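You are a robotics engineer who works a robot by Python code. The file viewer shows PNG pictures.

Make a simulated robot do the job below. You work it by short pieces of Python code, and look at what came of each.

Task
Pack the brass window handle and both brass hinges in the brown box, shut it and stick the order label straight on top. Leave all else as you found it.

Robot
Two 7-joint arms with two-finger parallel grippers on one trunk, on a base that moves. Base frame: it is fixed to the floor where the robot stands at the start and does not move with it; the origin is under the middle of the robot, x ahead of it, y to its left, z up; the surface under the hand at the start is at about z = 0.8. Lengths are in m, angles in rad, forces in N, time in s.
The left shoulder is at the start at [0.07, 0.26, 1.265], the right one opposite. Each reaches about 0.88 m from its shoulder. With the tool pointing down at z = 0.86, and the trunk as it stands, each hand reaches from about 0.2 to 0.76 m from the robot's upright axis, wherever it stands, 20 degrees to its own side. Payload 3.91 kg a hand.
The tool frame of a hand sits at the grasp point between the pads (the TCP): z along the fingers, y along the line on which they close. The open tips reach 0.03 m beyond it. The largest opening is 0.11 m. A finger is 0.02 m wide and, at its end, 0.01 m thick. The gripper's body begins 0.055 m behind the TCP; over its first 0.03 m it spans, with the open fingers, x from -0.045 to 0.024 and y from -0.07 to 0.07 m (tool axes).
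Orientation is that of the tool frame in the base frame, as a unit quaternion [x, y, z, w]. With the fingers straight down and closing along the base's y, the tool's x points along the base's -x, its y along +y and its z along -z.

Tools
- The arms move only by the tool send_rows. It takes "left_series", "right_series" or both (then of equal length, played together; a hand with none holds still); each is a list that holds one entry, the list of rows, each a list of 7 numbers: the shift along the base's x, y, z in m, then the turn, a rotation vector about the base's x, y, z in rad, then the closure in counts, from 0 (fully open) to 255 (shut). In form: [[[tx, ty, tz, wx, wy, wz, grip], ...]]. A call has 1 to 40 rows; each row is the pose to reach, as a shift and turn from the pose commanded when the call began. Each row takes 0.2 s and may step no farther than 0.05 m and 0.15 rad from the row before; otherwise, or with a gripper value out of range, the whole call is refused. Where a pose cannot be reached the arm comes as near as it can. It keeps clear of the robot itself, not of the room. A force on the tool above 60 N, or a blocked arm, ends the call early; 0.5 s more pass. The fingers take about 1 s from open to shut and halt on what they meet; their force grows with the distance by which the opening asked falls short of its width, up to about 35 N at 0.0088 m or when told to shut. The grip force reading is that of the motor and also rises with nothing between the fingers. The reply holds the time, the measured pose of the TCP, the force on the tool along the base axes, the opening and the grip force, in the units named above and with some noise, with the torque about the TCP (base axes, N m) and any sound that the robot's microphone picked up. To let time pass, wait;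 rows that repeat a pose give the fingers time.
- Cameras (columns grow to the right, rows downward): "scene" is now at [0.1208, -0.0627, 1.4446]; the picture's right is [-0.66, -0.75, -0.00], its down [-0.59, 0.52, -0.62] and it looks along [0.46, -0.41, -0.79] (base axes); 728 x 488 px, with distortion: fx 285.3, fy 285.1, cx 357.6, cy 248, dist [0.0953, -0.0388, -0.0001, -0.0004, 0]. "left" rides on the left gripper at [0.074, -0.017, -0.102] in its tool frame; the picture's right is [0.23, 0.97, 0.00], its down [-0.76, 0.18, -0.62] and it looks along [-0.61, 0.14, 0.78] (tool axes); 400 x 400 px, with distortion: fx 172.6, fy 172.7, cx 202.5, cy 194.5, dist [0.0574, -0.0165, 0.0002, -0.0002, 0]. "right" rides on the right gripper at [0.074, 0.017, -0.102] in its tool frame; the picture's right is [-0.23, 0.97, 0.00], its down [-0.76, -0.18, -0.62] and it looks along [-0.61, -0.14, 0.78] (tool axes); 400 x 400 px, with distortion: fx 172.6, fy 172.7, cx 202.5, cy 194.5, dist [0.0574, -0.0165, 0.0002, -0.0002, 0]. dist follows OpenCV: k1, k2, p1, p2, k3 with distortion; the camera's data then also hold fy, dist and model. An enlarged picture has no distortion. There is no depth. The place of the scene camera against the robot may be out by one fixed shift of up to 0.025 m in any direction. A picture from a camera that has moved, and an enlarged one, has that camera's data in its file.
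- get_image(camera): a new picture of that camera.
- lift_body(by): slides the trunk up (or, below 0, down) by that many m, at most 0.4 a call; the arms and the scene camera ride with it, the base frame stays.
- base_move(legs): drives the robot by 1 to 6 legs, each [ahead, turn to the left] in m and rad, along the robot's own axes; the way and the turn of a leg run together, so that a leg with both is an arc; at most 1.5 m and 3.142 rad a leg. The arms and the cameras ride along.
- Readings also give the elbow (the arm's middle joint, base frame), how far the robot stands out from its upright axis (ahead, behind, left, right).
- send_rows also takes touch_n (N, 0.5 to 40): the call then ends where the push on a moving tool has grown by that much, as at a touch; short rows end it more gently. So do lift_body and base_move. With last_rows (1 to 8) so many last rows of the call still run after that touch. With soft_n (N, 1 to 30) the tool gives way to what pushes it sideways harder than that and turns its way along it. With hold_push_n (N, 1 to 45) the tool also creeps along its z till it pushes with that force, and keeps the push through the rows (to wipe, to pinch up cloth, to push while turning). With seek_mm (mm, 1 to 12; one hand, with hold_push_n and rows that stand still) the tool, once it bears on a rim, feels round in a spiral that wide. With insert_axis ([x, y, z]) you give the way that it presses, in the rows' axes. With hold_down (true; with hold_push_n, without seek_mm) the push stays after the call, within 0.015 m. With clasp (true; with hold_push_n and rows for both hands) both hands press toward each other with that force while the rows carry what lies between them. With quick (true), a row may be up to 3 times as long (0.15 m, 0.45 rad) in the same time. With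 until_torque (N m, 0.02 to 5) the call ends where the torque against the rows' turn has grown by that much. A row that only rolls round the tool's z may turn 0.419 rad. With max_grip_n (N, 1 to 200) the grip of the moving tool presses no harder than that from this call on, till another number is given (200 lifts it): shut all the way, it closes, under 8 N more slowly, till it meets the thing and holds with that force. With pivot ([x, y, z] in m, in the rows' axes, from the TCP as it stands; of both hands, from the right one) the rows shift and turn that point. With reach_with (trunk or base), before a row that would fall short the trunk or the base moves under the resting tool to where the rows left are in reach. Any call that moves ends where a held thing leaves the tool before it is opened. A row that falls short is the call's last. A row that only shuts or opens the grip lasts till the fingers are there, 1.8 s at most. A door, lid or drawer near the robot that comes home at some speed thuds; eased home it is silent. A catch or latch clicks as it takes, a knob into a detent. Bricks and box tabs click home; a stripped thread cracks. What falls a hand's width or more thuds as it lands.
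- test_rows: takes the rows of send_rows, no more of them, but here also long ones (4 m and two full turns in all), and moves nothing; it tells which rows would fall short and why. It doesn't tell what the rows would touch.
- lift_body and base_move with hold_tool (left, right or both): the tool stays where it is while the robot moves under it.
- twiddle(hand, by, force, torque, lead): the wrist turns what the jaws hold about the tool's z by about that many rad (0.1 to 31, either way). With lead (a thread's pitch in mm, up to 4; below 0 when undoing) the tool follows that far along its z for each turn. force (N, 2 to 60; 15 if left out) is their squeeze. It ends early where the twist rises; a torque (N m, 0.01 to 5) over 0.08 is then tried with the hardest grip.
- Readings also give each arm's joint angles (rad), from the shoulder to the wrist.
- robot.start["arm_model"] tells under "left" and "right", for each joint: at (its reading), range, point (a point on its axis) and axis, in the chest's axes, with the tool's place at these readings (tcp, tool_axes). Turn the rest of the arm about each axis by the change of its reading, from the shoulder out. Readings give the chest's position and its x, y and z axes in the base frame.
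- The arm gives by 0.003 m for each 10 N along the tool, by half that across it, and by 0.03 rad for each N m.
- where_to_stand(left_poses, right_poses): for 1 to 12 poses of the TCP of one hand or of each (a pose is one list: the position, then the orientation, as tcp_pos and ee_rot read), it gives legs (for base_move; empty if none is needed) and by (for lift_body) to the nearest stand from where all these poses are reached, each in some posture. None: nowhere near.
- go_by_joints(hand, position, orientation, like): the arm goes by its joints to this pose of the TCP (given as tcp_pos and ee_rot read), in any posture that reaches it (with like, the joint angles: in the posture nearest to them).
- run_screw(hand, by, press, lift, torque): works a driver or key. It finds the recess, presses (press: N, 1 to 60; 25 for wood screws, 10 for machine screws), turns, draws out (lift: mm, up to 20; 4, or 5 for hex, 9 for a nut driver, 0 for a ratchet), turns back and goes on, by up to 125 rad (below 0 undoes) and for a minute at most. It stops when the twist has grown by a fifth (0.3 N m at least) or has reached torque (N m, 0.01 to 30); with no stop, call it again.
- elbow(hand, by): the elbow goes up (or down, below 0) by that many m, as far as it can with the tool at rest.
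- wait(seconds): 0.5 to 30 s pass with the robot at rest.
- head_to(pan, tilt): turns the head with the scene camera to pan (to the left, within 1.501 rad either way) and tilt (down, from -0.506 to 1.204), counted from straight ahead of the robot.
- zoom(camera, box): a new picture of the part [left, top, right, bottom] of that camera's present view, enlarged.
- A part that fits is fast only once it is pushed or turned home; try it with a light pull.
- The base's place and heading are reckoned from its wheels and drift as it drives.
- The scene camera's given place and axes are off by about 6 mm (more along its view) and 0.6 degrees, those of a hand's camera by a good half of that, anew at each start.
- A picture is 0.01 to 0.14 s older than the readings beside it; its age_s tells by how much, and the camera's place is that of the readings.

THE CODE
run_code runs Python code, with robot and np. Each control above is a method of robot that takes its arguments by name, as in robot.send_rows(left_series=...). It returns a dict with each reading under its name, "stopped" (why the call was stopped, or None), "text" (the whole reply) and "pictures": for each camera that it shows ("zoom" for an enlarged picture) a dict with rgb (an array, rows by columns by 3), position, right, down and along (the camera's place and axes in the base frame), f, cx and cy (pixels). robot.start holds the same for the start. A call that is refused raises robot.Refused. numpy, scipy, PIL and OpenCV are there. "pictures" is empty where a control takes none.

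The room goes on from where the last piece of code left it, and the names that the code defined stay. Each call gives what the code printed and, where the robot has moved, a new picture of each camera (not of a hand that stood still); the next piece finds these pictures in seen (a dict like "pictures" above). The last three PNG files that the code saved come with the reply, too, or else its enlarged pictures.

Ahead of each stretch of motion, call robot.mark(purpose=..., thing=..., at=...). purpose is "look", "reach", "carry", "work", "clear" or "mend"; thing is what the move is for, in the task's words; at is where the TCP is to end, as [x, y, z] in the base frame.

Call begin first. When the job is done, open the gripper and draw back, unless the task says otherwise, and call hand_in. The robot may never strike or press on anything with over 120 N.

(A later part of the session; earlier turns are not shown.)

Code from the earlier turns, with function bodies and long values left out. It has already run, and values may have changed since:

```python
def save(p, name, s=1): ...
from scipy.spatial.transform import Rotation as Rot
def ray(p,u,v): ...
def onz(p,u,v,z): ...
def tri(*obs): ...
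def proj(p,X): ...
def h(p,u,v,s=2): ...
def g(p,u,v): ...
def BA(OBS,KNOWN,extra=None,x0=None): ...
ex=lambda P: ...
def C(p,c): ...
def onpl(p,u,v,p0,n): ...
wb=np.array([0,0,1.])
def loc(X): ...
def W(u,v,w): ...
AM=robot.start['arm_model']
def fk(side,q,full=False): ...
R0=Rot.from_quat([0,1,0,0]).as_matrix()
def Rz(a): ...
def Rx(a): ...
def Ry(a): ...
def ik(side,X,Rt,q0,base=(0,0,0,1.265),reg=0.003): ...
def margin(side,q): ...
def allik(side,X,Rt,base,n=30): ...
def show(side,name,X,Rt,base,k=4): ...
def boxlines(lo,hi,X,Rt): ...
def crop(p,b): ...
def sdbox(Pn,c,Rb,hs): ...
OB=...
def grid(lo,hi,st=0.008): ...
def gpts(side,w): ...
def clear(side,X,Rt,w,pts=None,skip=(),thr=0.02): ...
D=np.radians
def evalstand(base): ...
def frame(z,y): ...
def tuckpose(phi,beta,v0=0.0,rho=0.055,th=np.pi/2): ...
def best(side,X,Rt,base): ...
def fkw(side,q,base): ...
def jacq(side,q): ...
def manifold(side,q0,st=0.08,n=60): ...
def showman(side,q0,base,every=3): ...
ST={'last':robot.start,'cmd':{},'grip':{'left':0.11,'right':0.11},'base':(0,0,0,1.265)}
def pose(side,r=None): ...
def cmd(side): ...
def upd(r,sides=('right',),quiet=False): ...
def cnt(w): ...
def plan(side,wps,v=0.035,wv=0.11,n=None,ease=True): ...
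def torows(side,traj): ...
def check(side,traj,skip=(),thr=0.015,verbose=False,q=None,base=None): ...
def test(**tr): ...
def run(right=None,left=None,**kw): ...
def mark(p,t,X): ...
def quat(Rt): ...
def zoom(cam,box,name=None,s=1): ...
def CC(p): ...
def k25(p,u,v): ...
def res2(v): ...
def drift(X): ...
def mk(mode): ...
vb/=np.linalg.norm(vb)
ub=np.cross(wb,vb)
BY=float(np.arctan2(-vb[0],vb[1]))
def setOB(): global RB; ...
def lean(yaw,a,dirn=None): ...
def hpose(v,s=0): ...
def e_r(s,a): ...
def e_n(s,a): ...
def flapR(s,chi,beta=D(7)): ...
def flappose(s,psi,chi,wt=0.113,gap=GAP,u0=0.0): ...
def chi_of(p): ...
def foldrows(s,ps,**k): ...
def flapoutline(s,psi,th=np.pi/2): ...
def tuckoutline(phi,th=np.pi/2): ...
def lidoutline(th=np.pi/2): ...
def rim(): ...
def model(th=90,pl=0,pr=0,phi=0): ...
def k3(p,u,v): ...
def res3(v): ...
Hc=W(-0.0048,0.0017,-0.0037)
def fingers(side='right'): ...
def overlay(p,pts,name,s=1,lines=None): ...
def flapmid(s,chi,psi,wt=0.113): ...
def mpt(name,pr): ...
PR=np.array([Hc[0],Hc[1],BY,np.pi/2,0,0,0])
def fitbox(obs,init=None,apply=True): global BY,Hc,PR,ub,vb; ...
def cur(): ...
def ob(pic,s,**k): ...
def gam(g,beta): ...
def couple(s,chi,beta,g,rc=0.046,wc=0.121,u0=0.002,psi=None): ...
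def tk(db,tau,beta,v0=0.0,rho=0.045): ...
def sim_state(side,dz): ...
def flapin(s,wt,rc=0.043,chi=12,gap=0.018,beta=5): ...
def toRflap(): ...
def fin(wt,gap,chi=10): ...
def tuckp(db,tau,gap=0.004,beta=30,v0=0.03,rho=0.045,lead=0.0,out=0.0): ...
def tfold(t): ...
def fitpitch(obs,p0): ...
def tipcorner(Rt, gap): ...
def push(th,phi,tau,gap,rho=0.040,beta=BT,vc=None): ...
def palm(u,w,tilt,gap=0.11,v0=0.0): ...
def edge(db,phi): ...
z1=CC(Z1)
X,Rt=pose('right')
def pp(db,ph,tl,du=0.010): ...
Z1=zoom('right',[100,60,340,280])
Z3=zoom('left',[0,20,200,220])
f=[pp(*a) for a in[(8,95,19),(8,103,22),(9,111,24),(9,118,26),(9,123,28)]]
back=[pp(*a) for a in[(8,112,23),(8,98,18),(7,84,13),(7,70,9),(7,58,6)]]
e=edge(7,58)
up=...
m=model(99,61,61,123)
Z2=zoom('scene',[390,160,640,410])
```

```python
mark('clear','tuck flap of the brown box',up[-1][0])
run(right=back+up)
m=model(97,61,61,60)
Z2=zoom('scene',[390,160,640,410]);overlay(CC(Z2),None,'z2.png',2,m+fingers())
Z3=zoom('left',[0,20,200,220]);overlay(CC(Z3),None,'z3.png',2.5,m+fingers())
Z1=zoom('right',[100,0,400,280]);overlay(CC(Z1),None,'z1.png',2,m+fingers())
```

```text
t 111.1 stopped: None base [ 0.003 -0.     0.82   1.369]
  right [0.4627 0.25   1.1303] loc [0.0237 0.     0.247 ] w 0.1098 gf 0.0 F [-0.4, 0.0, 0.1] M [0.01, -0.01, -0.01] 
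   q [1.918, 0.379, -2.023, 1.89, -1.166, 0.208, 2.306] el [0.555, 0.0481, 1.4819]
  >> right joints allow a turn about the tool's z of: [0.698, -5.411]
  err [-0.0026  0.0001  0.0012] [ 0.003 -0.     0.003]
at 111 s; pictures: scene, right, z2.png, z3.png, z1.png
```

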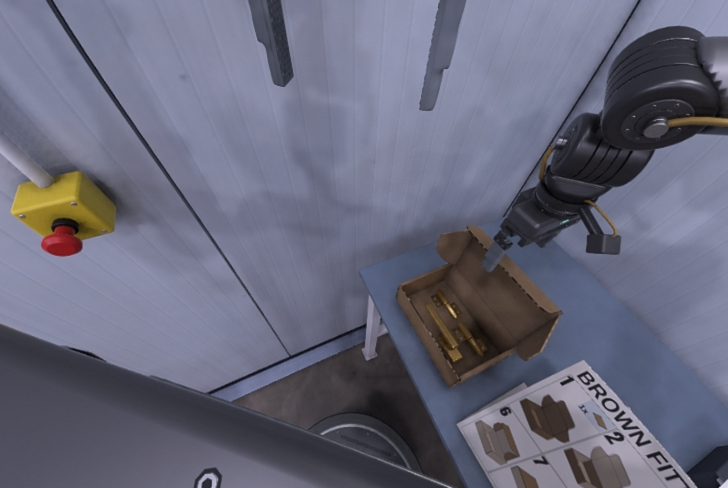

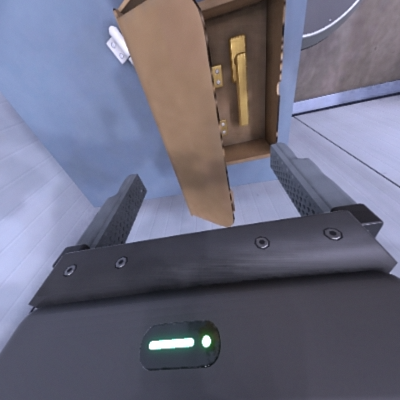

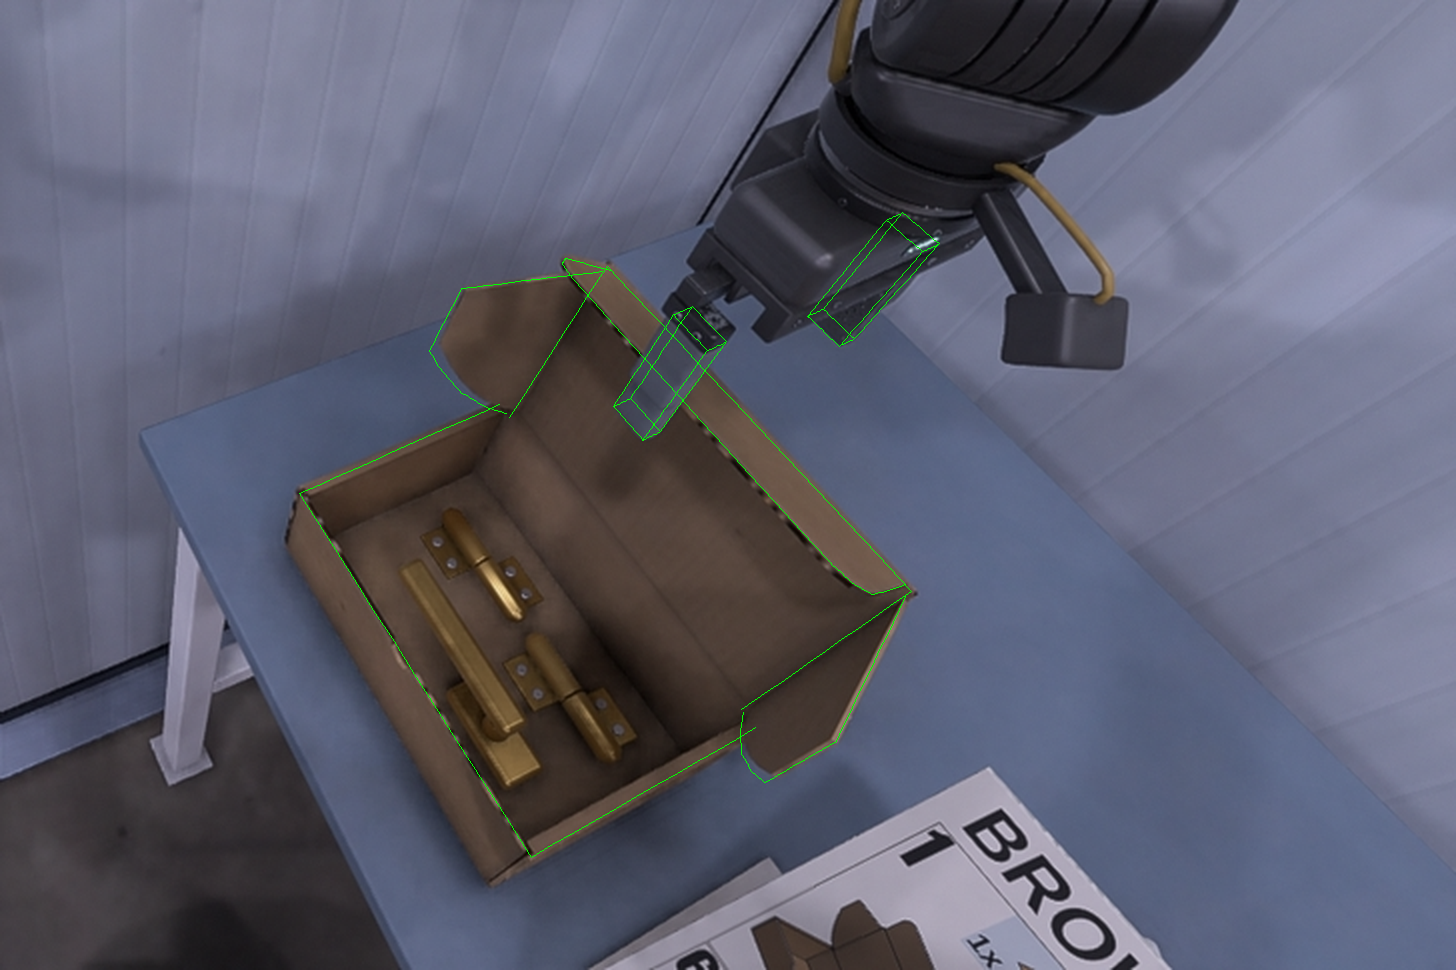

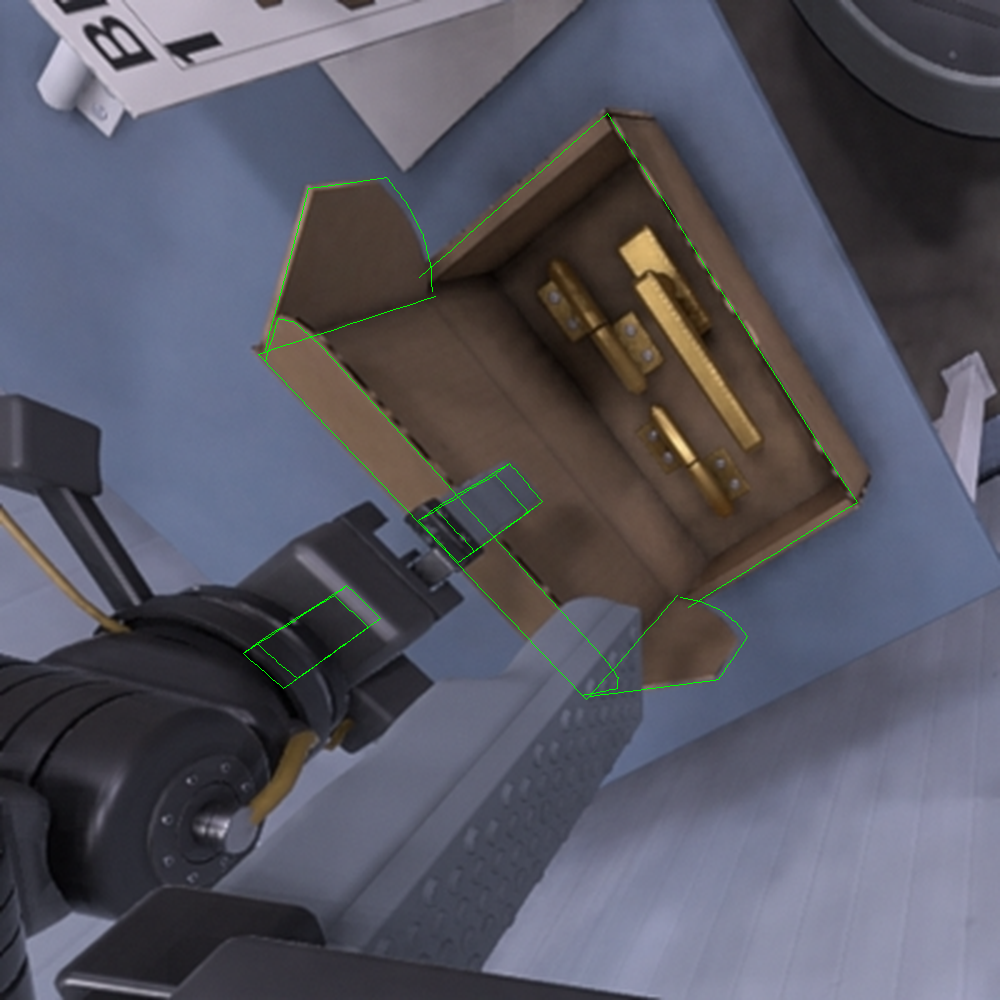

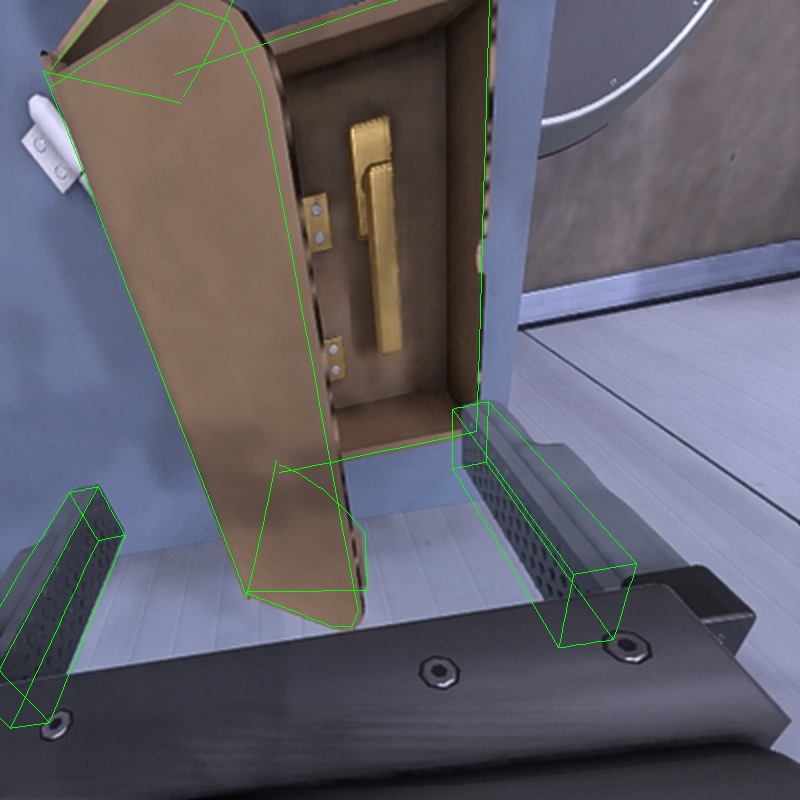

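```python
print(OB.keys()); print(PR); print(ST['base'],ST['grip'])
p=zoom('scene',[380,130,660,420],'a.png',1)
```

```text
dict_keys(['sheet', 'wallL', 'wallB', 'table', 'lid', 'tuck', 'dustR', 'dustL', 'front', 'back', 'sideL', 'sideR', 'disp', 'whandle', 'handle'])
[ 0.4864  0.2497 -0.0097  1.697   1.0837  1.063   0.3068]
(0.0026, -0.0002, 0.82, 1.3686) {'left': np.float64(0.11), 'right': 0.11}
at 111 s; pictures: a.png
```

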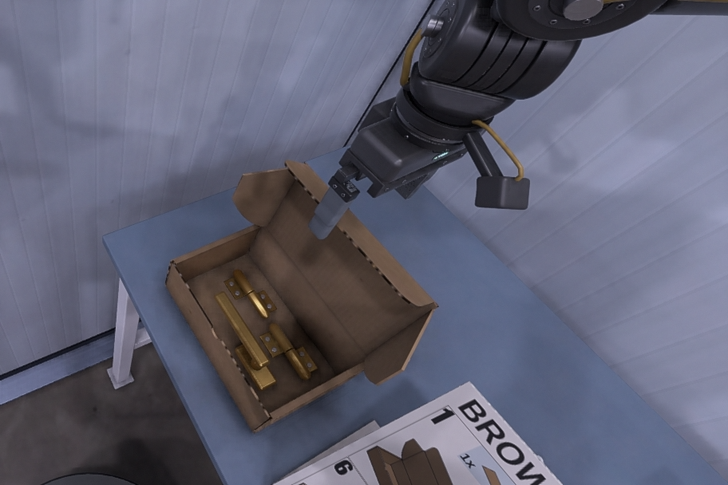

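```python
for k,v in OB.items(): print(k,[np.round(a,3).tolist() if hasattr(a,'__len__') else a for a in v])
print(AM['left']['range'],AM['right']['range'])
p=zoom('scene',[430,310,728,488],'a.png',1)
p2=zoom('left',[0,20,200,220],'b.png',1)
save(robot.get_image(camera='right')['pictures']['right'],'c.png',2)
```

```text
sheet [[0.372, -0.141, 0.934], [[0.506, 0.0, -0.863], [0.0, 1.0, 0.0], [0.863, 0.0, 0.506]], [0.15, 0.21, 0.003]]
wallL [[0.193, 1.084, 0.0], [[0.999, 0.047, 0.0], [-0.047, 0.999, -0.0], [-0.0, 0.0, 1.0]], [3.0, 0.5, 3.0]]
wallB [[1.366, 0.207, 0.887], [[-0.999, 0.051, 0.0], [0.051, 0.999, 0.0], [0.0, 0.0, 1.0]], [0.5, 3.0, 3.0]]
table [[0.547, 0.0, 0.784], [[-0.999, 0.051, 0.0], [0.051, 0.999, 0.0], [0.0, 0.0, 1.0]], [0.3, 0.5, 0.016]]
lid [[0.486, 0.25, 0.959], [[-1.0, 0.01, 0.0], [0.01, 1.0, 0.0], [0.0, 0.0, 1.0]], [0.002, 0.113, 0.077]]
tuck [[0.486, 0.25, 1.073], [[-1.0, 0.01, 0.0], [0.01, 1.0, 0.0], [0.0, 0.0, 1.0]], [0.002, 0.108, 0.04]]
dustR [[0.485, 0.1, 0.953], [[-1.0, 0.01, 0.0], [0.01, 1.0, 0.0], [0.0, 0.0, 1.0]], [0.002, 0.038, 0.07]]
dustL [[0.488, 0.4, 0.953], [[-1.0, 0.01, 0.0], [0.01, 1.0, 0.0], [0.0, 0.0, 1.0]], [0.002, 0.038, 0.07]]
front [[0.329, 0.251, 0.843], [[-1.0, 0.01, 0.0], [0.01, 1.0, 0.0], [0.0, 0.0, 1.0]], [0.002, 0.123, 0.04]]
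back [[0.486, 0.25, 0.843], [[-1.0, 0.01, 0.0], [0.01, 1.0, 0.0], [0.0, 0.0, 1.0]], [0.002, 0.123, 0.04]]
sideL [[0.409, 0.369, 0.843], [[-1.0, 0.01, 0.0], [0.01, 1.0, 0.0], [0.0, 0.0, 1.0]], [0.08, 0.005, 0.04]]
sideR [[0.406, 0.132, 0.843], [[-1.0, 0.01, 0.0], [0.01, 1.0, 0.0], [0.0, 0.0, 1.0]], [0.08, 0.005, 0.04]]
disp [[0.696, -0.257, 0.842], [[-0.999, 0.051, 0.0], [0.051, 0.999, 0.0], [0.0, 0.0, 1.0]], [0.058, 0.06, 0.037]]
whandle [[0.629, -0.35, 0.826], [[-0.999, 0.051, 0.0], [0.051, 0.999, 0.0], [0.0, 0.0, 1.0]], [0.075, 0.016, 0.02]]
handle [[0.383, 0.256, 0.824], [[-0.999, 0.043, 0.0], [0.043, 0.999, 0.0], [0.0, 0.0, 1.0]], [0.012, 0.072, 0.021]]
[[-1.15192, 2.96706], [-0.40143, 2.56563], [-2.56563, 2.56563], [0.03491, 2.51327], [-1.46608, 1.46608], [-2.00713, 2.00713], [-3.00197, 3.00197]] [[-1.15192, 2.96706], [-0.40143, 2.56563], [-2.56563, 2.56563], [0.03491, 2.51327], [-1.46608, 1.46608], [-2.00713, 2.00713], [-3.00197, 3.00197]]
at 111 s; pictures: a.png, b.png, c.png
```

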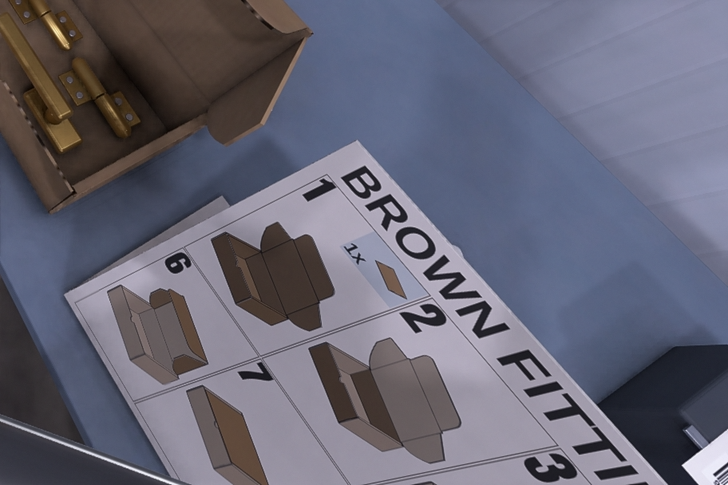

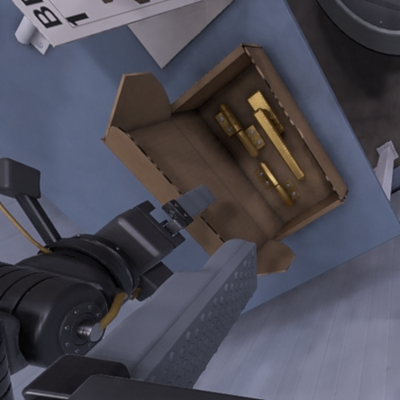

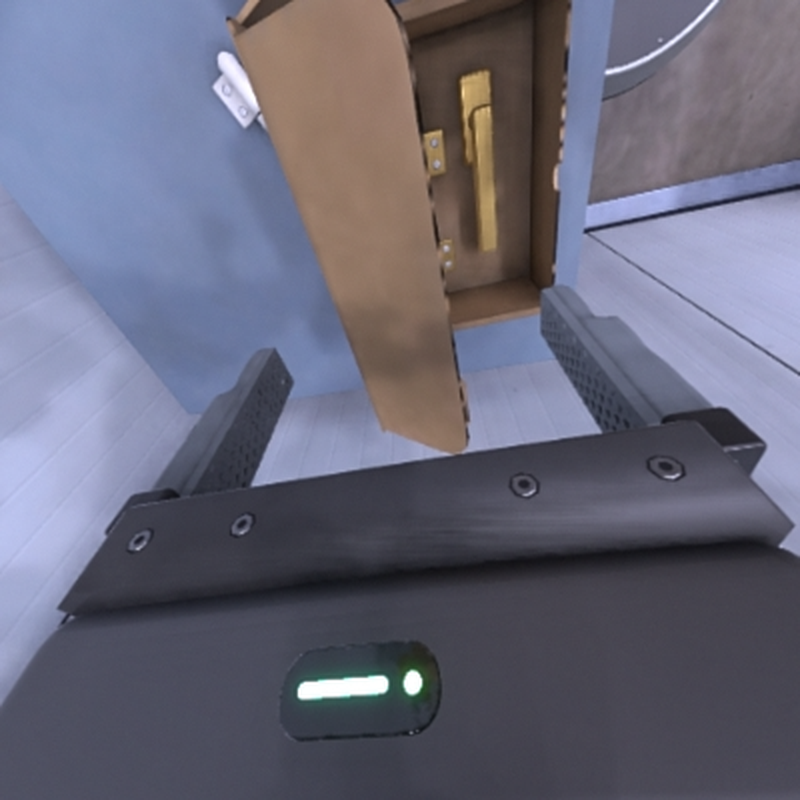

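```python
from matplotlib.path import Path as MP
```

```text
Traceback (most recent call last):
  File "code85", line 1, in <module>
    from matplotlib.path import Path as MP
ModuleNotFoundError: No module named 'matplotlib'
at 111 s; pictures: none, as the robot has not moved
```

```python
import cv2
FO=np.array([(0.003,0.0),(0.003,0.003),(0.008,0.02),(0.02,0.04),(0.04,0.06),(0.06,0.075),(0.12,0.075),(0.148,0.0)])
def inflap(s,r):
    return (r>=0)&(r<=0.075)&(s<=0.148-r*0.028/0.075)&(s>=np.interp(r,FO[1:6,1],FO[1:6,0]))
def finepts(w,sg):
    f=np.vstack([grid([-0.01,w/2,0.008],[0.01,w/2+0.01,0.03],0.0025),grid([-0.01,w/2,-0.045],[0.01,w/2+0.015,0.008],0.004)])
    return f*[1,sg,1]
def LOC(P): return (P-Hc)@np.c_[ub,vb,wb]
TH=0.0012
def lid_ang(P):
    L=LOC(P);rr=np.hypot(L[:,0],L[:,2]);ok=(np.abs(L[:,1])<0.1125)&(rr<0.1545)
    if not ok.any(): return None
    a=np.arctan2(L[ok,2],L[ok,0])-TH/rr[ok];i=a.argmin();return np.degrees(a[i]),rr[ok][i],L[ok][i,1]
def lidco(P,th):
    L=LOC(P);return L[:,0]*np.cos(th)+L[:,2]*np.sin(th),L[:,1],L[:,0]*np.sin(th)-L[:,2]*np.cos(th)
def flap_ang(P,th,sd):
    s,v,n=lidco(P,th);dv=sd*v-0.1115;r=np.hypot(dv,n);ok=inflap(s,r)&(n>0.005)
    if not ok.any(): return None
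    a=np.arctan2(n[ok],dv[ok])+TH/r[ok];i=a.argmax();return np.degrees(a[i]),r[ok][i],s[ok][i]
def tuck_ang(P,th):
    s,v,n=lidco(P,th);ds=s-0.1535;r=np.hypot(ds,n);ok=(np.abs(v)<0.1075)&(r<0.078)&(r>0.003)&(n>0)
    if not ok.any(): return None
    a=np.arctan2(n[ok],ds[ok])+TH/r[ok];i=a.argmax();return np.degrees(a[i]),r[ok][i],v[ok][i]
def ori(yaw,out,pitch,sd):
    # out: wrist leans to the box's side sd; pitch: wrist leans toward the robot
    return Rot.from_rotvec(np.cross(wb,ub)*D(pitch)).as_matrix()@Rot.from_rotvec(np.cross(wb,sd*vb)*D(out)).as_matrix()@Rz(BY+D(yaw))@R0
def LP(th,s,v,n): th=D(th);return W(s*np.cos(th)+n*np.sin(th),v,s*np.sin(th)-n*np.cos(th))
def Lpose(th,s,v,n,yaw,out,pitch,gap):
    Rt=ori(yaw,out,pitch,1);return LP(th,s,v,n)-Rt@np.array([0,-gap/2,0.03]),Rt,gap
def Rpose(th,s,v,n,yaw,out,pitch,gap=0.0):
    Rt=ori(yaw,out,pitch,-1);return LP(th,s,v,n)-Rt@np.array([-0.01,0,0.03]),Rt,gap
def rr3(a): return None if a is None else (round(float(a[0]),1),round(float(a[1]),3),round(float(a[2]),3))
def rep(side,P,th):
    X,Rt,w=P;w=max(w,0);sd=1 if side=='left' else -1
    fr=finepts(w,1)@Rt.T+X;re=finepts(w,-1)@Rt.T+X;G=gpts(side,w);bd=np.vstack([G['body'],G['cam'],G['fing'][G['fing'][:,2]<-0.04]])@Rt.T+X
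    la=lid_ang(re) if w>0.02 else None
    t=D(min(th,la[0]) if la else th)
    print(side[0],'th',th,'tcp',loc(X).round(3),'lid',rr3(la),'flap',rr3(flap_ang(fr if w>0.02 else np.vstack([fr,re]),t,sd)),'tuck(f)',rr3(tuck_ang(fr,t)),'tuck(b)',rr3(tuck_ang(bd,t)),'lid(b)',rr3(lid_ang(bd)),'low %.3f'%LOC(np.vstack([fr,re]))[:,2].min())
LS=[(97,Lpose(97,0.10,0.140,-0.012,75,20,0,0.065)),(97,Lpose(97,0.10,0.099,-0.008,75,20,0,0.065)),(85,Lpose(85,0.095,0.099,-0.002,75,20,5,0.06)),(70,Lpose(70,0.09,0.099,-0.002,75,20,12,0.06)),(54,Lpose(54,0.088,0.099,-0.002,75,20,18,0.06)),(40,Lpose(40,0.088,0.103,-0.002,68,20,15,0.07))]
RS=[(97,Rpose(97,0.108,-0.150,0.040,90,6,0)),(97,Rpose(97,0.108,-0.103,0.058,90,6,0)),(85,Rpose(85,0.105,-0.103,0.058,90,6,0)),(70,Rpose(70,0.102,-0.103,0.058,90,6,0)),(54,Rpose(54,0.10,-0.103,0.058,90,6,0))]
for th,P in LS: rep('left',P,th)
for th,P in RS: rep('right',P,th)
```

```text
l th 97 tcp [0.007 0.158 0.123] lid None flap (59.7, 0.073, 0.088) tuck(f) None tuck(b) None lid(b) None low 0.088
l th 97 tcp [0.011 0.117 0.124] lid (96.2, 0.152, 0.108) flap (97.2, 0.056, 0.09) tuck(f) None tuck(b) (20.1, 0.034, 0.107) lid(b) None low 0.088
l th 85 tcp [0.037 0.117 0.118] lid (84.0, 0.098, 0.09) flap (98.2, 0.057, 0.094) tuck(f) (133.7, 0.077, 0.107) tuck(b) (20.7, 0.076, 0.089) lid(b) None low 0.080
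l th 70 tcp [0.063 0.117 0.104] lid (69.2, 0.094, 0.09) flap (98.2, 0.057, 0.097) tuck(f) (133.5, 0.076, 0.106) tuck(b) (19.6, 0.077, 0.086) lid(b) None low 0.062
l th 54 tcp [0.086 0.117 0.088] lid (53.6, 0.092, 0.09) flap (98.4, 0.056, 0.105) tuck(f) (132.7, 0.074, 0.107) tuck(b) (3.2, 0.076, 0.08) lid(b) None low 0.043
l th 40 tcp [0.104 0.126 0.073] lid (39.7, 0.093, 0.094) flap (83.8, 0.057, 0.123) tuck(f) None tuck(b) None lid(b) (59.8, 0.152, 0.112) low 0.027
r th 97 tcp [ 0.027 -0.163  0.141] lid None flap (53.5, 0.063, 0.107) tuck(f) None tuck(b) None lid(b) None low 0.110
r th 97 tcp [ 0.044 -0.116  0.143] lid None flap (101.4, 0.049, 0.109) tuck(f) (129.2, 0.074, -0.105) tuck(b) (59.4, 0.076, -0.106) lid(b) None low 0.112
r th 85 tcp [ 0.067 -0.116  0.128] lid None flap (101.4, 0.049, 0.104) tuck(f) (130.9, 0.076, -0.105) tuck(b) (60.1, 0.073, -0.106) lid(b) None low 0.097
r th 70 tcp [ 0.089 -0.116  0.105] lid None flap (101.5, 0.037, 0.117) tuck(f) (132.6, 0.078, -0.105) tuck(b) (57.8, 0.075, -0.106) lid(b) None low 0.074
r th 54 tcp [ 0.106 -0.116  0.076] lid None flap (113.1, 0.007, 0.145) tuck(f) (133.3, 0.077, -0.106) tuck(b) (49.0, 0.076, -0.106) lid(b) (50.7, 0.152, -0.109) low 0.045
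at 111 s; pictures: none, as the robot has not moved
```

```python
LS=[(97,Lpose(97,0.10,0.140,-0.012,75,20,0,0.065)),(97,Lpose(97,0.10,0.099,-0.008,75,20,0,0.065)),(85,Lpose(85,0.095,0.099,-0.002,75,20,5,0.06)),(70,Lpose(70,0.09,0.099,-0.002,75,20,12,0.06)),(54,Lpose(54,0.088,0.099,-0.002,75,20,18,0.06)),(40,Lpose(40,0.088,0.103,-0.002,68,20,15,0.07))]
RS=[(97,Rpose(97,0.112,-0.146,0.040,90,8,0)),(97,Rpose(97,0.110,-0.103,0.058,90,10,0)),(85,Rpose(85,0.108,-0.103,0.058,90,11,0)),(70,Rpose(70,0.106,-0.104,0.058,90,12,3)),(54,Rpose(54,0.106,-0.105,0.058,90,13,6))]
SK=('lid','tuck','dustR','dustL')
for th,P in RS: rep('right',P,th);print('     ',clear('right',*P,None,SK,0.04))
def Tpose(u,w,v,gap,pitch=0,yaw=90):
    Rt=ori(yaw,0,pitch,-1);return W(u,v,w)-Rt@np.array([0,gap/2,0.03]),Rt,gap
TS=[Tpose(0.175,0.13,-0.03,0.11),Tpose(0.175,0.07,-0.03,0.11),Tpose(0.137,0.034,-0.03,0.09),Tpose(0.15,0.016,-0.03,0.09),Tpose(0.22,0.002,-0.03,0.11)]
LabP=[(np.array([0.62,-0.253,0.90]),Rz(D(178))@R0,0.075),(W(0.125,0,0.032),Rz(BY+D(180))@R0,0.075)]
ql0=np.array(ST['last']['left_joint angles']);qr0=np.array(ST['last']['right_joint angles'])
def chain(side,q,poses,base,steps=4):
    X0,R_,_=fkw(side,q,base);out=[]
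    for X,Rt,w in poses:
        rv=Rot.from_matrix(Rt@R_.T).as_rotvec()
        for a in np.linspace(0,1,steps+1)[1:]:
            q,e,pts=ik(side,X0+(X-X0)*a,Rot.from_rotvec(rv*a).as_matrix()@R_,q,base)
        X0,R_=X,Rt;out.append((q,e,pts,clear(side,X,Rt,max(w,0),pts,SK+('front','sideL','sideR','back'),0.06)))
    return out
for hd in(0.6,0.68,0.75,0.82):
  for cz in(1.25,1.31,1.369):
    b=(0.0026,0,hd,cz)
    L=chain('left',ql0,[p for _,p in LS],b);Rr=chain('right',qr0,[p for _,p in RS]+TS,b)
    mc=lambda A:sorted({k:min(a[3].get(k,9) for a in A) for a in A for k in a[3]}.items(),key=lambda t:t[1])[:2]
    print(hd,cz,'L q2 %.2f marg %.2f e %.3f'%(min(a[0][1] for a in L),min(margin('left',a[0]) for a in L),max(a[1] for a in L)),mc(L),'| R q2 %.2f q4 %.2f marg %.2f e %.3f'%(min(a[0][1] for a in Rr),max(a[0][3] for a in Rr),min(margin('right',a[0]) for a in Rr),max(a[1] for a in Rr)),mc(Rr))
```

```text
r th 97 tcp [ 0.026 -0.16   0.144] lid None flap (56.5, 0.061, 0.111) tuck(f) None tuck(b) None lid(b) None low 0.113
      {'fing/sheet': 0.005, 'body/sheet': 0.014, 'cam/sheet': 0.036}
r th 97 tcp [ 0.044 -0.118  0.144] lid None flap (101.4, 0.049, 0.111) tuck(f) (128.1, 0.073, -0.105) tuck(b) (57.5, 0.077, -0.104) lid(b) None low 0.113
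      {'body/sheet': 0.032, 'cam/sheet': 0.032}
r th 85 tcp [ 0.067 -0.119  0.13 ] lid None flap (101.4, 0.049, 0.107) tuck(f) (129.3, 0.074, -0.105) tuck(b) (57.4, 0.075, -0.105) lid(b) None low 0.099
      {'body/sheet': 0.028, 'cam/sheet': 0.03}
r th 70 tcp [ 0.092 -0.12   0.107] lid None flap (100.2, 0.049, 0.103) tuck(f) (130.4, 0.075, -0.106) tuck(b) (53.9, 0.074, -0.1) lid(b) None low 0.075
      {'body/sheet': 0.021}
r th 54 tcp [ 0.112 -0.121  0.078] lid None flap (98.9, 0.05, 0.101) tuck(f) (130.4, 0.075, -0.107) tuck(b) (46.9, 0.073, -0.103) lid(b) None low 0.046
      {'body/sheet': 0.019}
0.6 1.25 L q2 0.03 marg 0.13 e 0.000 [('elbow/wallL', -0.063), ('upper/wallL', -0.041)] | R q2 -0.09 q4 2.40 marg 0.11 e 0.000 [('fing/sheet', 0.005), ('body/sheet', 0.014)]
0.6 1.31 L q2 0.02 marg 0.11 e 0.000 [('elbow/wallL', -0.059), ('upper/wallL', -0.037)] | R q2 -0.10 q4 2.30 marg 0.21 e 0.000 [('fing/sheet', 0.005), ('body/sheet', 0.014)]
0.6 1.369 L q2 -0.02 marg 0.05 e 0.000 [('elbow/wallL', -0.05), ('upper/wallL', -0.028)] | R q2 -0.11 q4 2.18 marg 0.29 e 0.000 [('fing/sheet', 0.005), ('body/sheet', 0.014)]
0.68 1.25 L q2 -0.13 marg 0.12 e 0.000 [('elbow/wallL', -0.045), ('upper/wallL', -0.023)] | R q2 -0.01 q4 2.48 marg 0.04 e 0.000 [('fing/sheet', 0.005), ('body/sheet', 0.014)]
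0.68 1.31 L q2 -0.15 marg 0.11 e 0.000 [('elbow/wallL', -0.04), ('upper/wallL', -0.018)] | R q2 -0.02 q4 2.38 marg 0.14 e 0.000 [('fing/sheet', 0.005), ('body/sheet', 0.014)]
0.68 1.369 L q2 -0.18 marg 0.07 e 0.000 [('elbow/wallL', -0.029), ('upper/wallL', -0.007)] | R q2 -0.03 q4 2.25 marg 0.26 e 0.000 [('fing/sheet', 0.005), ('body/sheet', 0.014)]
0.75 1.25 L q2 -0.27 marg 0.11 e 0.000 [('elbow/wallL', -0.026), ('upper/wallL', -0.004)] | R q2 -0.17 q4 2.49 marg 0.02 e 0.007 [('fing/sheet', 0.005), ('body/sheet', 0.014)]
0.75 1.31 L q2 -0.28 marg 0.06 e 0.000 [('elbow/wallL', -0.02), ('upper/wallL', 0.002)] | R q2 0.04 q4 2.44 marg 0.07 e 0.000 [('fing/sheet', 0.005), ('body/sheet', 0.014)]
0.75 1.369 L q2 -0.33 marg 0.02 e 0.005 [('elbow/wallL', -0.017), ('upper/wallL', 0.005)] | R q2 0.04 q4 2.31 marg 0.20 e 0.000 [('fing/sheet', 0.005), ('body/sheet', 0.014)]
0.82 1.25 L q2 -0.38 marg 0.02 e 0.004 [('elbow/wallL', -0.002), ('upper/wallL', 0.02)] | R q2 -0.11 q4 2.49 marg 0.02 e 0.023 [('fing/sheet', 0.005), ('body/sheet', 0.014)]
0.82 1.31 L q2 -0.38 marg 0.02 e 0.010 [('elbow/wallL', 0.013), ('upper/wallL', 0.035)] | R q2 0.04 q4 2.49 marg 0.02 e 0.000 [('fing/sheet', 0.005), ('body/sheet', 0.014)]
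0.82 1.369 L q2 -0.38 marg 0.02 e 0.019 [('elbow/wallL', 0.015), ('upper/wallL', 0.037)] | R q2 0.11 q4 2.37 marg 0.14 e 0.000 [('fing/sheet', 0.005), ('body/sheet', 0.014)]
at 111 s; pictures: none, as the robot has not moved
```

```python
def manifold(side,X,Rt,base,n=40,seed=0):
    rs=np.random.RandomState(seed);rg=np.array(AM[side]['range']);out=[]
    for i in range(n):
        q0=rg[:,0]+(rg[:,1]-rg[:,0])*rs.rand(7)
        q,e,pts=ik(side,X,Rt,q0,base,reg=0.0005)
        if e<1e-3: out.append((q,pts))
    return out
_,_,pp=fkw('left',ql0,ST['base']);print(pp.round(3),np.linalg.norm(pp[3]-pp[1]),np.linalg.norm(pp[5]-pp[3]))
for hd,cz in((0.72,1.30),(0.82,1.30)):
  for out,pitch in((20,0),(8,0),(8,15)):
    X,Rt,w=Lpose(97,0.10,0.125,-0.012,75,out,pitch,0.065)
    M=manifold('left',X,Rt,(0.0026,0,hd,cz),50)
    M.sort(key=lambda a:a[1][3][2]);print(hd,cz,out,pitch,len(M));lz=-9
    for q,pts in M:
        if pts[3][2]-lz>0.025: print('    ',q.round(2),'el',pts[3].round(3));lz=pts[3][2]
```

```text
[[-0.087  0.179  1.369]
 [-0.14   0.228  1.369]
 [-0.128  0.285  1.466]
 [-0.072  0.404  1.698]
 [ 0.129  0.285  1.681]
 [ 0.181  0.325  1.64 ]
 [ 0.181  0.325  1.585]] 0.3796577915925972 0.271243759690245
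0.72 1.3 20 0 16
     [ 1.14 -0.38  0.54  0.47 -1.11 -1.96  1.86] el [0.219 0.368 1.176]
     [ 1.33 -0.26  0.22  0.06 -1.17 -1.54  1.98] el [0.218 0.412 1.242]
     [ 1.66 -0.24 -2.33  0.65 -0.93  0.98 -2.98] el [0.23  0.396 1.31 ]
     [ 1.75 -0.21 -2.55  0.86 -0.43  1.01 -2.56] el [0.221 0.41  1.339]
0.72 1.3 8 0 20
     [ 1.18 -0.38  0.35  0.4  -1.38 -1.92  2.2 ] el [0.225 0.367 1.192]
     [ 1.25 -0.33  0.17  0.27 -1.42 -1.71  2.27] el [0.226 0.384 1.217]
     [ 1.53 -0.38  2.47  0.17  1.42  0.77 -0.83] el [0.233 0.385 1.261]
     [ 1.58 -0.38 -2.05  0.33 -1.41  0.59  2.9 ] el [0.249 0.342 1.287]
     [ 1.7  -0.27 -2.23  0.75 -1.07  0.71 -2.98] el [0.234 0.384 1.326]
     [ 1.78 -0.27 -2.43  0.9  -0.77  0.8  -2.72] el [0.231 0.386 1.351]
0.72 1.3 8 15 15
     [ 0.71 -0.38 -0.22  1.32  0.25 -1.91  0.74] el [0.169 0.296 1.056]
     [ 1.58  0.03 -1.78  1.17 -1.09  0.11 -2.98] el [0.18  0.479 1.297]
     [ 1.83 -0.08 -2.36  1.3  -0.52  0.37 -2.59] el [0.194 0.447 1.375]
0.82 1.3 20 0 0
0.82 1.3 8 0 0
0.82 1.3 8 15 18
     [ 1.34 -0.18 -1.12  0.75 -1.45 -0.37  2.82] el [0.175 0.428 1.229]
     [ 1.44 -0.15 -1.45  0.85 -1.31 -0.08  2.98] el [0.173 0.439 1.257]
     [ 1.63 -0.15 -1.94  1.02 -0.97  0.28 -2.98] el [0.173 0.442 1.312]
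     [ 1.72 -0.17 -2.15  1.08 -0.76  0.39 -2.81] el [0.176 0.435 1.338]
     [ 1.84 -0.26 -2.5   1.16 -0.36  0.5  -2.5 ] el [0.185 0.41  1.374]
at 111 s; pictures: none, as the robot has not moved
```

```python
def mkL():
    return [(97,Lpose(97,0.104,0.136,-0.020,74,11,0,0.062)),(97,Lpose(97,0.104,0.098,-0.008,74,11,0,0.062)),(85,Lpose(85,0.098,0.098,-0.002,74,11,0,0.06)),(70,Lpose(70,0.088,0.098,-0.002,74,11,1,0.061)),(54,Lpose(54,0.074,0.099,-0.002,74,11,2,0.066))]
def mkR():
    return [(97,Rpose(97,0.113,-0.140,0.024,90,4,0)),(97,Rpose(97,0.110,-0.103,0.058,90,10,0)),(85,Rpose(85,0.108,-0.103,0.058,90,11,0)),(70,Rpose(70,0.106,-0.104,0.058,90,12,3)),(54,Rpose(54,0.106,-0.105,0.058,90,13,6))]
def tk(th,phi,r,off=TH):
    a=D(th-phi);return np.array([0.1535*np.cos(D(th))+r*np.cos(a)-off*np.sin(a),0.1535*np.sin(D(th))+r*np.sin(a)+off*np.cos(a)])
def pinch(th,phi,pitch,v=-0.05,r=0.058,slack=0.002,gap=None):
    u,w=tk(th,phi,r);b=D(pitch);t=D(th)
    if gap is None: gap=(u*np.sin(t)-w*np.cos(t)+TH+slack)/(np.cos(b)*np.sin(t)+np.sin(b)*np.cos(t))
    return Tpose(u,w,v,gap,pitch)
def mkT(): return [(54,pinch(54,50,14,gap=0.09)),(50,pinch(50,85,16)),(45,pinch(45,103,18)),(38,pinch(38,108,18)),(30,pinch(30,109,18)),(25,pinch(25,108,18))]
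LS,RS,TS=mkL(),mkR(),mkT()
for th,P in LS: rep('left',P,th)
for th,P in RS[:1]: rep('right',P,th);print('     ',clear('right',*P,None,SK,0.04))
for th,P in TS: rep('right',P,th);print('    gap %.3f'%P[2],clear('right',*P,None,SK,0.02))
up=lambda P,dz:(P[0]+[0,0,dz],P[1],P[2])
for hd in(0.70,0.74,0.78):
  for cz in(1.27,1.31):
    b=(0.0026,0,hd,cz);b0=(0.0026,0,hd,1.369)
    L0=chain('left',ql0,[up(LS[0][1],0.05+1.369-cz)],b0,12);R0_=chain('right',qr0,[up(RS[0][1],0.05+1.369-cz)],b0)
    L=chain('left',L0[-1][0],[p for _,p in LS],b);Rr=chain('right',R0_[-1][0],[p for _,p in RS+TS],b)
    mc=lambda A:sorted({k:min(a[3].get(k,9) for a in A) for a in A for k in a[3]}.items(),key=lambda t:t[1])[:3]
    print(hd,cz,'L q2 %.2f marg %.2f e %.3f'%(min(a[0][1] for a in L),min(margin('left',a[0]) for a in L),max(a[1] for a in L)),mc(L),'| R q2 %.2f q4 %.2f marg %.2f e %.3f'%(min(a[0][1] for a in Rr),max(a[0][3] for a in Rr),min(margin('right',a[0]) for a in Rr),max(a[1] for a in Rr)),mc(Rr))
    if hd==0.74:
        for a in L0+L: print('     L',a[0].round(2),a[2][3].round(3))
        for a in R0_+Rr: print('     R',a[0].round(2),a[2][3].round(3))
```

```text
l th 97 tcp [-0.003  0.15   0.129] lid None flap (57.1, 0.062, 0.093) tuck(f) None tuck(b) (22.8, 0.077, 0.107) lid(b) None low 0.095
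l th 97 tcp [0.009 0.112 0.13 ] lid (96.3, 0.153, 0.098) flap (98.0, 0.053, 0.096) tuck(f) (137.3, 0.077, 0.106) tuck(b) (63.4, 0.062, 0.105) lid(b) None low 0.097
l th 85 tcp [0.035 0.112 0.126] lid (84.0, 0.1, 0.089) flap (98.0, 0.057, 0.103) tuck(f) (133.3, 0.076, 0.107) tuck(b) (55.6, 0.061, 0.107) lid(b) None low 0.092
l th 70 tcp [0.058 0.112 0.111] lid (69.2, 0.091, 0.089) flap (97.9, 0.055, 0.107) tuck(f) (131.5, 0.072, 0.107) tuck(b) (39.1, 0.045, 0.107) lid(b) None low 0.077
l th 54 tcp [0.075 0.114 0.088] lid (53.7, 0.077, 0.09) flap (95.7, 0.053, 0.11) tuck(f) (130.3, 0.069, 0.107) tuck(b) None lid(b) (69.1, 0.143, 0.102) low 0.053
r th 97 tcp [ 0.01  -0.152  0.144] lid None flap (52.0, 0.047, 0.129) tuck(f) None tuck(b) None lid(b) None low 0.114
      {'fing/sheet': 0.018, 'body/sheet': 0.016}
r th 54 tcp [ 0.112 -0.05   0.169] lid None flap None tuck(f) (52.6, 0.068, -0.043) tuck(b) None lid(b) None low 0.127
    gap 0.090 {}
r th 50 tcp [ 0.123 -0.05   0.123] lid (50.9, 0.133, -0.048) flap None tuck(f) (85.0, 0.058, -0.04) tuck(b) (21.4, 0.076, -0.054) lid(b) None low 0.083
    gap 0.067 {}
r th 45 tcp [ 0.118 -0.05   0.099] lid (46.0, 0.111, -0.058) flap None tuck(f) (103.0, 0.058, -0.05) tuck(b) (33.8, 0.071, -0.038) lid(b) None low 0.057
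    gap 0.067 {}
r th 38 tcp [ 0.118 -0.05   0.08 ] lid (39.2, 0.097, -0.055) flap None tuck(f) (108.0, 0.058, -0.04) tuck(b) (30.0, 0.059, -0.038) lid(b) None low 0.037
    gap 0.071 {}
r th 30 tcp [ 0.117 -0.05   0.061] lid (31.4, 0.083, -0.04) flap None tuck(f) (109.0, 0.058, -0.045) tuck(b) (23.6, 0.05, -0.038) lid(b) (49.4, 0.147, -0.038) low 0.017
    gap 0.079 {'fing/front': 0.017}
r th 25 tcp [ 0.116 -0.05   0.049] lid (26.6, 0.074, -0.048) flap None tuck(f) (108.0, 0.058, -0.04) tuck(b) (18.9, 0.046, -0.062) lid(b) (45.7, 0.153, -0.034) low 0.004
    gap 0.086 {'fing/front': 0.004}
0.7 1.27 L q2 -0.25 marg 0.11 e 0.000 [('elbow/wallL', 0.029), ('upper/wallL', 0.051), ('fore/wallL', 0.054)] | R q2 -0.11 q4 2.47 marg 0.05 e 0.000 [('body/sheet', 0.016), ('fing/sheet', 0.018), ('cam/sheet', 0.03)]
0.7 1.31 L q2 -0.26 marg 0.11 e 0.000 [('elbow/wallL', 0.031), ('upper/wallL', 0.053), ('fore/wallL', 0.056)] | R q2 -0.11 q4 2.39 marg 0.12 e 0.000 [('body/sheet', 0.016), ('fing/sheet', 0.018), ('cam/sheet', 0.03)]
0.74 1.27 L q2 -0.33 marg 0.07 e 0.000 [('elbow/wallL', 0.041)] | R q2 -0.18 q4 2.49 marg 0.02 e 0.000 [('body/sheet', 0.016), ('fing/sheet', 0.018), ('cam/sheet', 0.03)]
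     L [ 1.85 -0.33 -2.44  0.7  -0.9   1.06 -2.89] [0.228 0.368 1.444]
     L [ 1.76 -0.33 -2.45  0.68 -0.86  0.99 -2.88] [0.232 0.371 1.312]
     L [ 1.8  -0.28 -2.28  0.89 -0.92  0.81 -2.82] [0.224 0.383 1.333]
     L [ 1.82 -0.18 -2.2   1.09 -0.93  0.68 -2.77] [0.207 0.414 1.344]
     L [ 1.81 -0.1  -2.16  1.24 -0.91  0.56 -2.72] [0.192 0.441 1.343]
     L [ 1.78 -0.05 -2.15  1.33 -0.87  0.46 -2.7 ] [0.182 0.459 1.331]
     R [ 2.08  0.69 -2.    2.33 -1.19  0.17  2.35] [ 0.582 -0.122  1.509]
     R [ 1.96  0.68 -2.05  2.31 -1.15  0.03  2.32] [ 0.592 -0.107  1.375]
     R [ 1.93  0.6  -2.    2.36 -1.1  -0.08  2.45] [ 0.589 -0.076  1.372]
     R [ 1.89  0.55 -2.01  2.41 -1.09 -0.17  2.54] [ 0.587 -0.055  1.362]
     R [ 1.83  0.43 -2.04  2.48 -1.12 -0.34  2.7 ] [ 0.575 -0.008  1.348]
     R [ 1.9   0.2  -2.31  2.49 -0.91 -0.54  2.82] [0.532 0.062 1.37 ]
     R [ 2.18 -0.01 -2.16  2.23 -1.    0.1   2.84] [0.446 0.094 1.471]
     R [ 2.07 -0.11 -2.21  2.22 -1.01 -0.02  2.92] [0.433 0.131 1.433]
     R [ 2.01 -0.15 -2.26  2.19 -1.03 -0.08  2.94] [0.43  0.145 1.411]
     R [ 1.97 -0.16 -2.28  2.17 -1.03 -0.12  2.93] [0.431 0.152 1.394]
     R [ 1.92 -0.17 -2.31  2.14 -1.02 -0.16  2.93] [0.432 0.159 1.376]
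     R [ 1.89 -0.18 -2.33  2.12 -1.02 -0.18  2.92] [0.433 0.161 1.365]
0.74 1.31 L q2 -0.34 marg 0.06 e 0.000 [('elbow/wallL', 0.043)] | R q2 -0.08 q4 2.43 marg 0.08 e 0.000 [('body/sheet', 0.016), ('fing/sheet', 0.018), ('cam/sheet', 0.03)]
     L [ 1.78 -0.33 -2.45  0.69 -0.87  1.   -2.88] [0.231 0.371 1.419]
     L [ 1.68 -0.34 -2.49  0.63 -0.82  0.96 -2.88] [0.235 0.369 1.323]
     L [ 1.73 -0.29 -2.32  0.85 -0.88  0.78 -2.82] [0.229 0.381 1.345]
     L [ 1.75 -0.2  -2.24  1.05 -0.89  0.64 -2.77] [0.213 0.413 1.357]
     L [ 1.74 -0.12 -2.2   1.2  -0.86  0.52 -2.73] [0.198 0.439 1.355]
     L [ 1.71 -0.07 -2.2   1.29 -0.83  0.43 -2.72] [0.189 0.456 1.343]
     R [ 1.99  0.68 -2.04  2.32 -1.16  0.05  2.33] [ 0.59  -0.109  1.482]
     R [ 1.86  0.67 -2.09  2.28 -1.12 -0.08  2.29] [ 0.598 -0.097  1.386]
     R [ 1.83  0.59 -2.05  2.32 -1.07 -0.19  2.41] [ 0.594 -0.066  1.38 ]
     R [ 1.79  0.54 -2.05  2.37 -1.06 -0.28  2.49] [ 0.591 -0.045  1.368]
     R [ 1.73  0.42 -2.09  2.42 -1.1  -0.45  2.64] [ 0.579 -0.002  1.35 ]
     R [ 1.65  0.29 -2.15  2.43 -1.15 -0.61  2.78] [0.559 0.043 1.322]
     R [ 1.93  0.05 -2.01  2.2  -1.26 -0.02  2.84] [0.488 0.106 1.43 ]
     R [ 1.82 -0.04 -2.08  2.17 -1.28 -0.13  2.9 ] [0.473 0.135 1.39 ]
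     R [ 1.77 -0.07 -2.13  2.13 -1.28 -0.19  2.9 ] [0.469 0.144 1.369]
     R [ 1.73 -0.08 -2.16  2.09 -1.27 -0.23  2.89] [0.468 0.147 1.352]
     R [ 1.68 -0.08 -2.19  2.06 -1.26 -0.27  2.87] [0.468 0.149 1.335]
     R [ 1.66 -0.08 -2.21  2.04 -1.25 -0.29  2.85] [0.469 0.15  1.325]
0.78 1.27 L q2 -0.38 marg 0.02 e 0.002 [] | R q2 -0.21 q4 2.49 marg 0.02 e 0.007 [('body/sheet', 0.016), ('fing/sheet', 0.018), ('cam/sheet', 0.03)]
0.78 1.31 L q2 -0.38 marg 0.02 e 0.005 [] | R q2 -0.05 q4 2.47 marg 0.05 e 0.000 [('body/sheet', 0.016), ('fing/sheet', 0.018), ('cam/sheet', 0.03)]
at 111 s; pictures: none, as the robot has not moved
```

```python
mark('reach','side flaps of the brown box',RS[0][1][0])
r=upd(robot.base_move(legs=[[0,-0.11]]),('left','right'));ST['cmd']={}
pS=zoom('scene',[330,150,600,420],None);overlay(CC(pS),None,'a.png',2,cur())
pL=zoom('left',[0,10,220,230],None);overlay(CC(pL),None,'b.png',2,cur())
```

```text
t 112.3 stopped: None base [ 0.003 -0.001  0.708  1.367]
  left [0.2101 0.3065 1.4506] loc [0.2768 0.0541 0.5673] w 0.11 gf 0.0 F [0.3, 0.3, -0.3] M [-0.01, -0.04, -0.01] 
   q [2.674, 0.267, -1.801, 1.932, -1.211, 1.016, -2.979] el [-0.031, 0.4112, 1.6982]
  right [0.4856 0.2017 1.1304] loc [ 0.0003 -0.048   0.2471] w 0.1098 gf 0.0 F [0.3, 0.6, -1.2] M [0.01, -0.01, -0.01] 
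   q [1.918, 0.379, -2.023, 1.892, -1.166, 0.208, 2.306] el [0.5589, -0.0128, 1.4784]
at 112 s; pictures: scene, right, left, a.png, b.png
```

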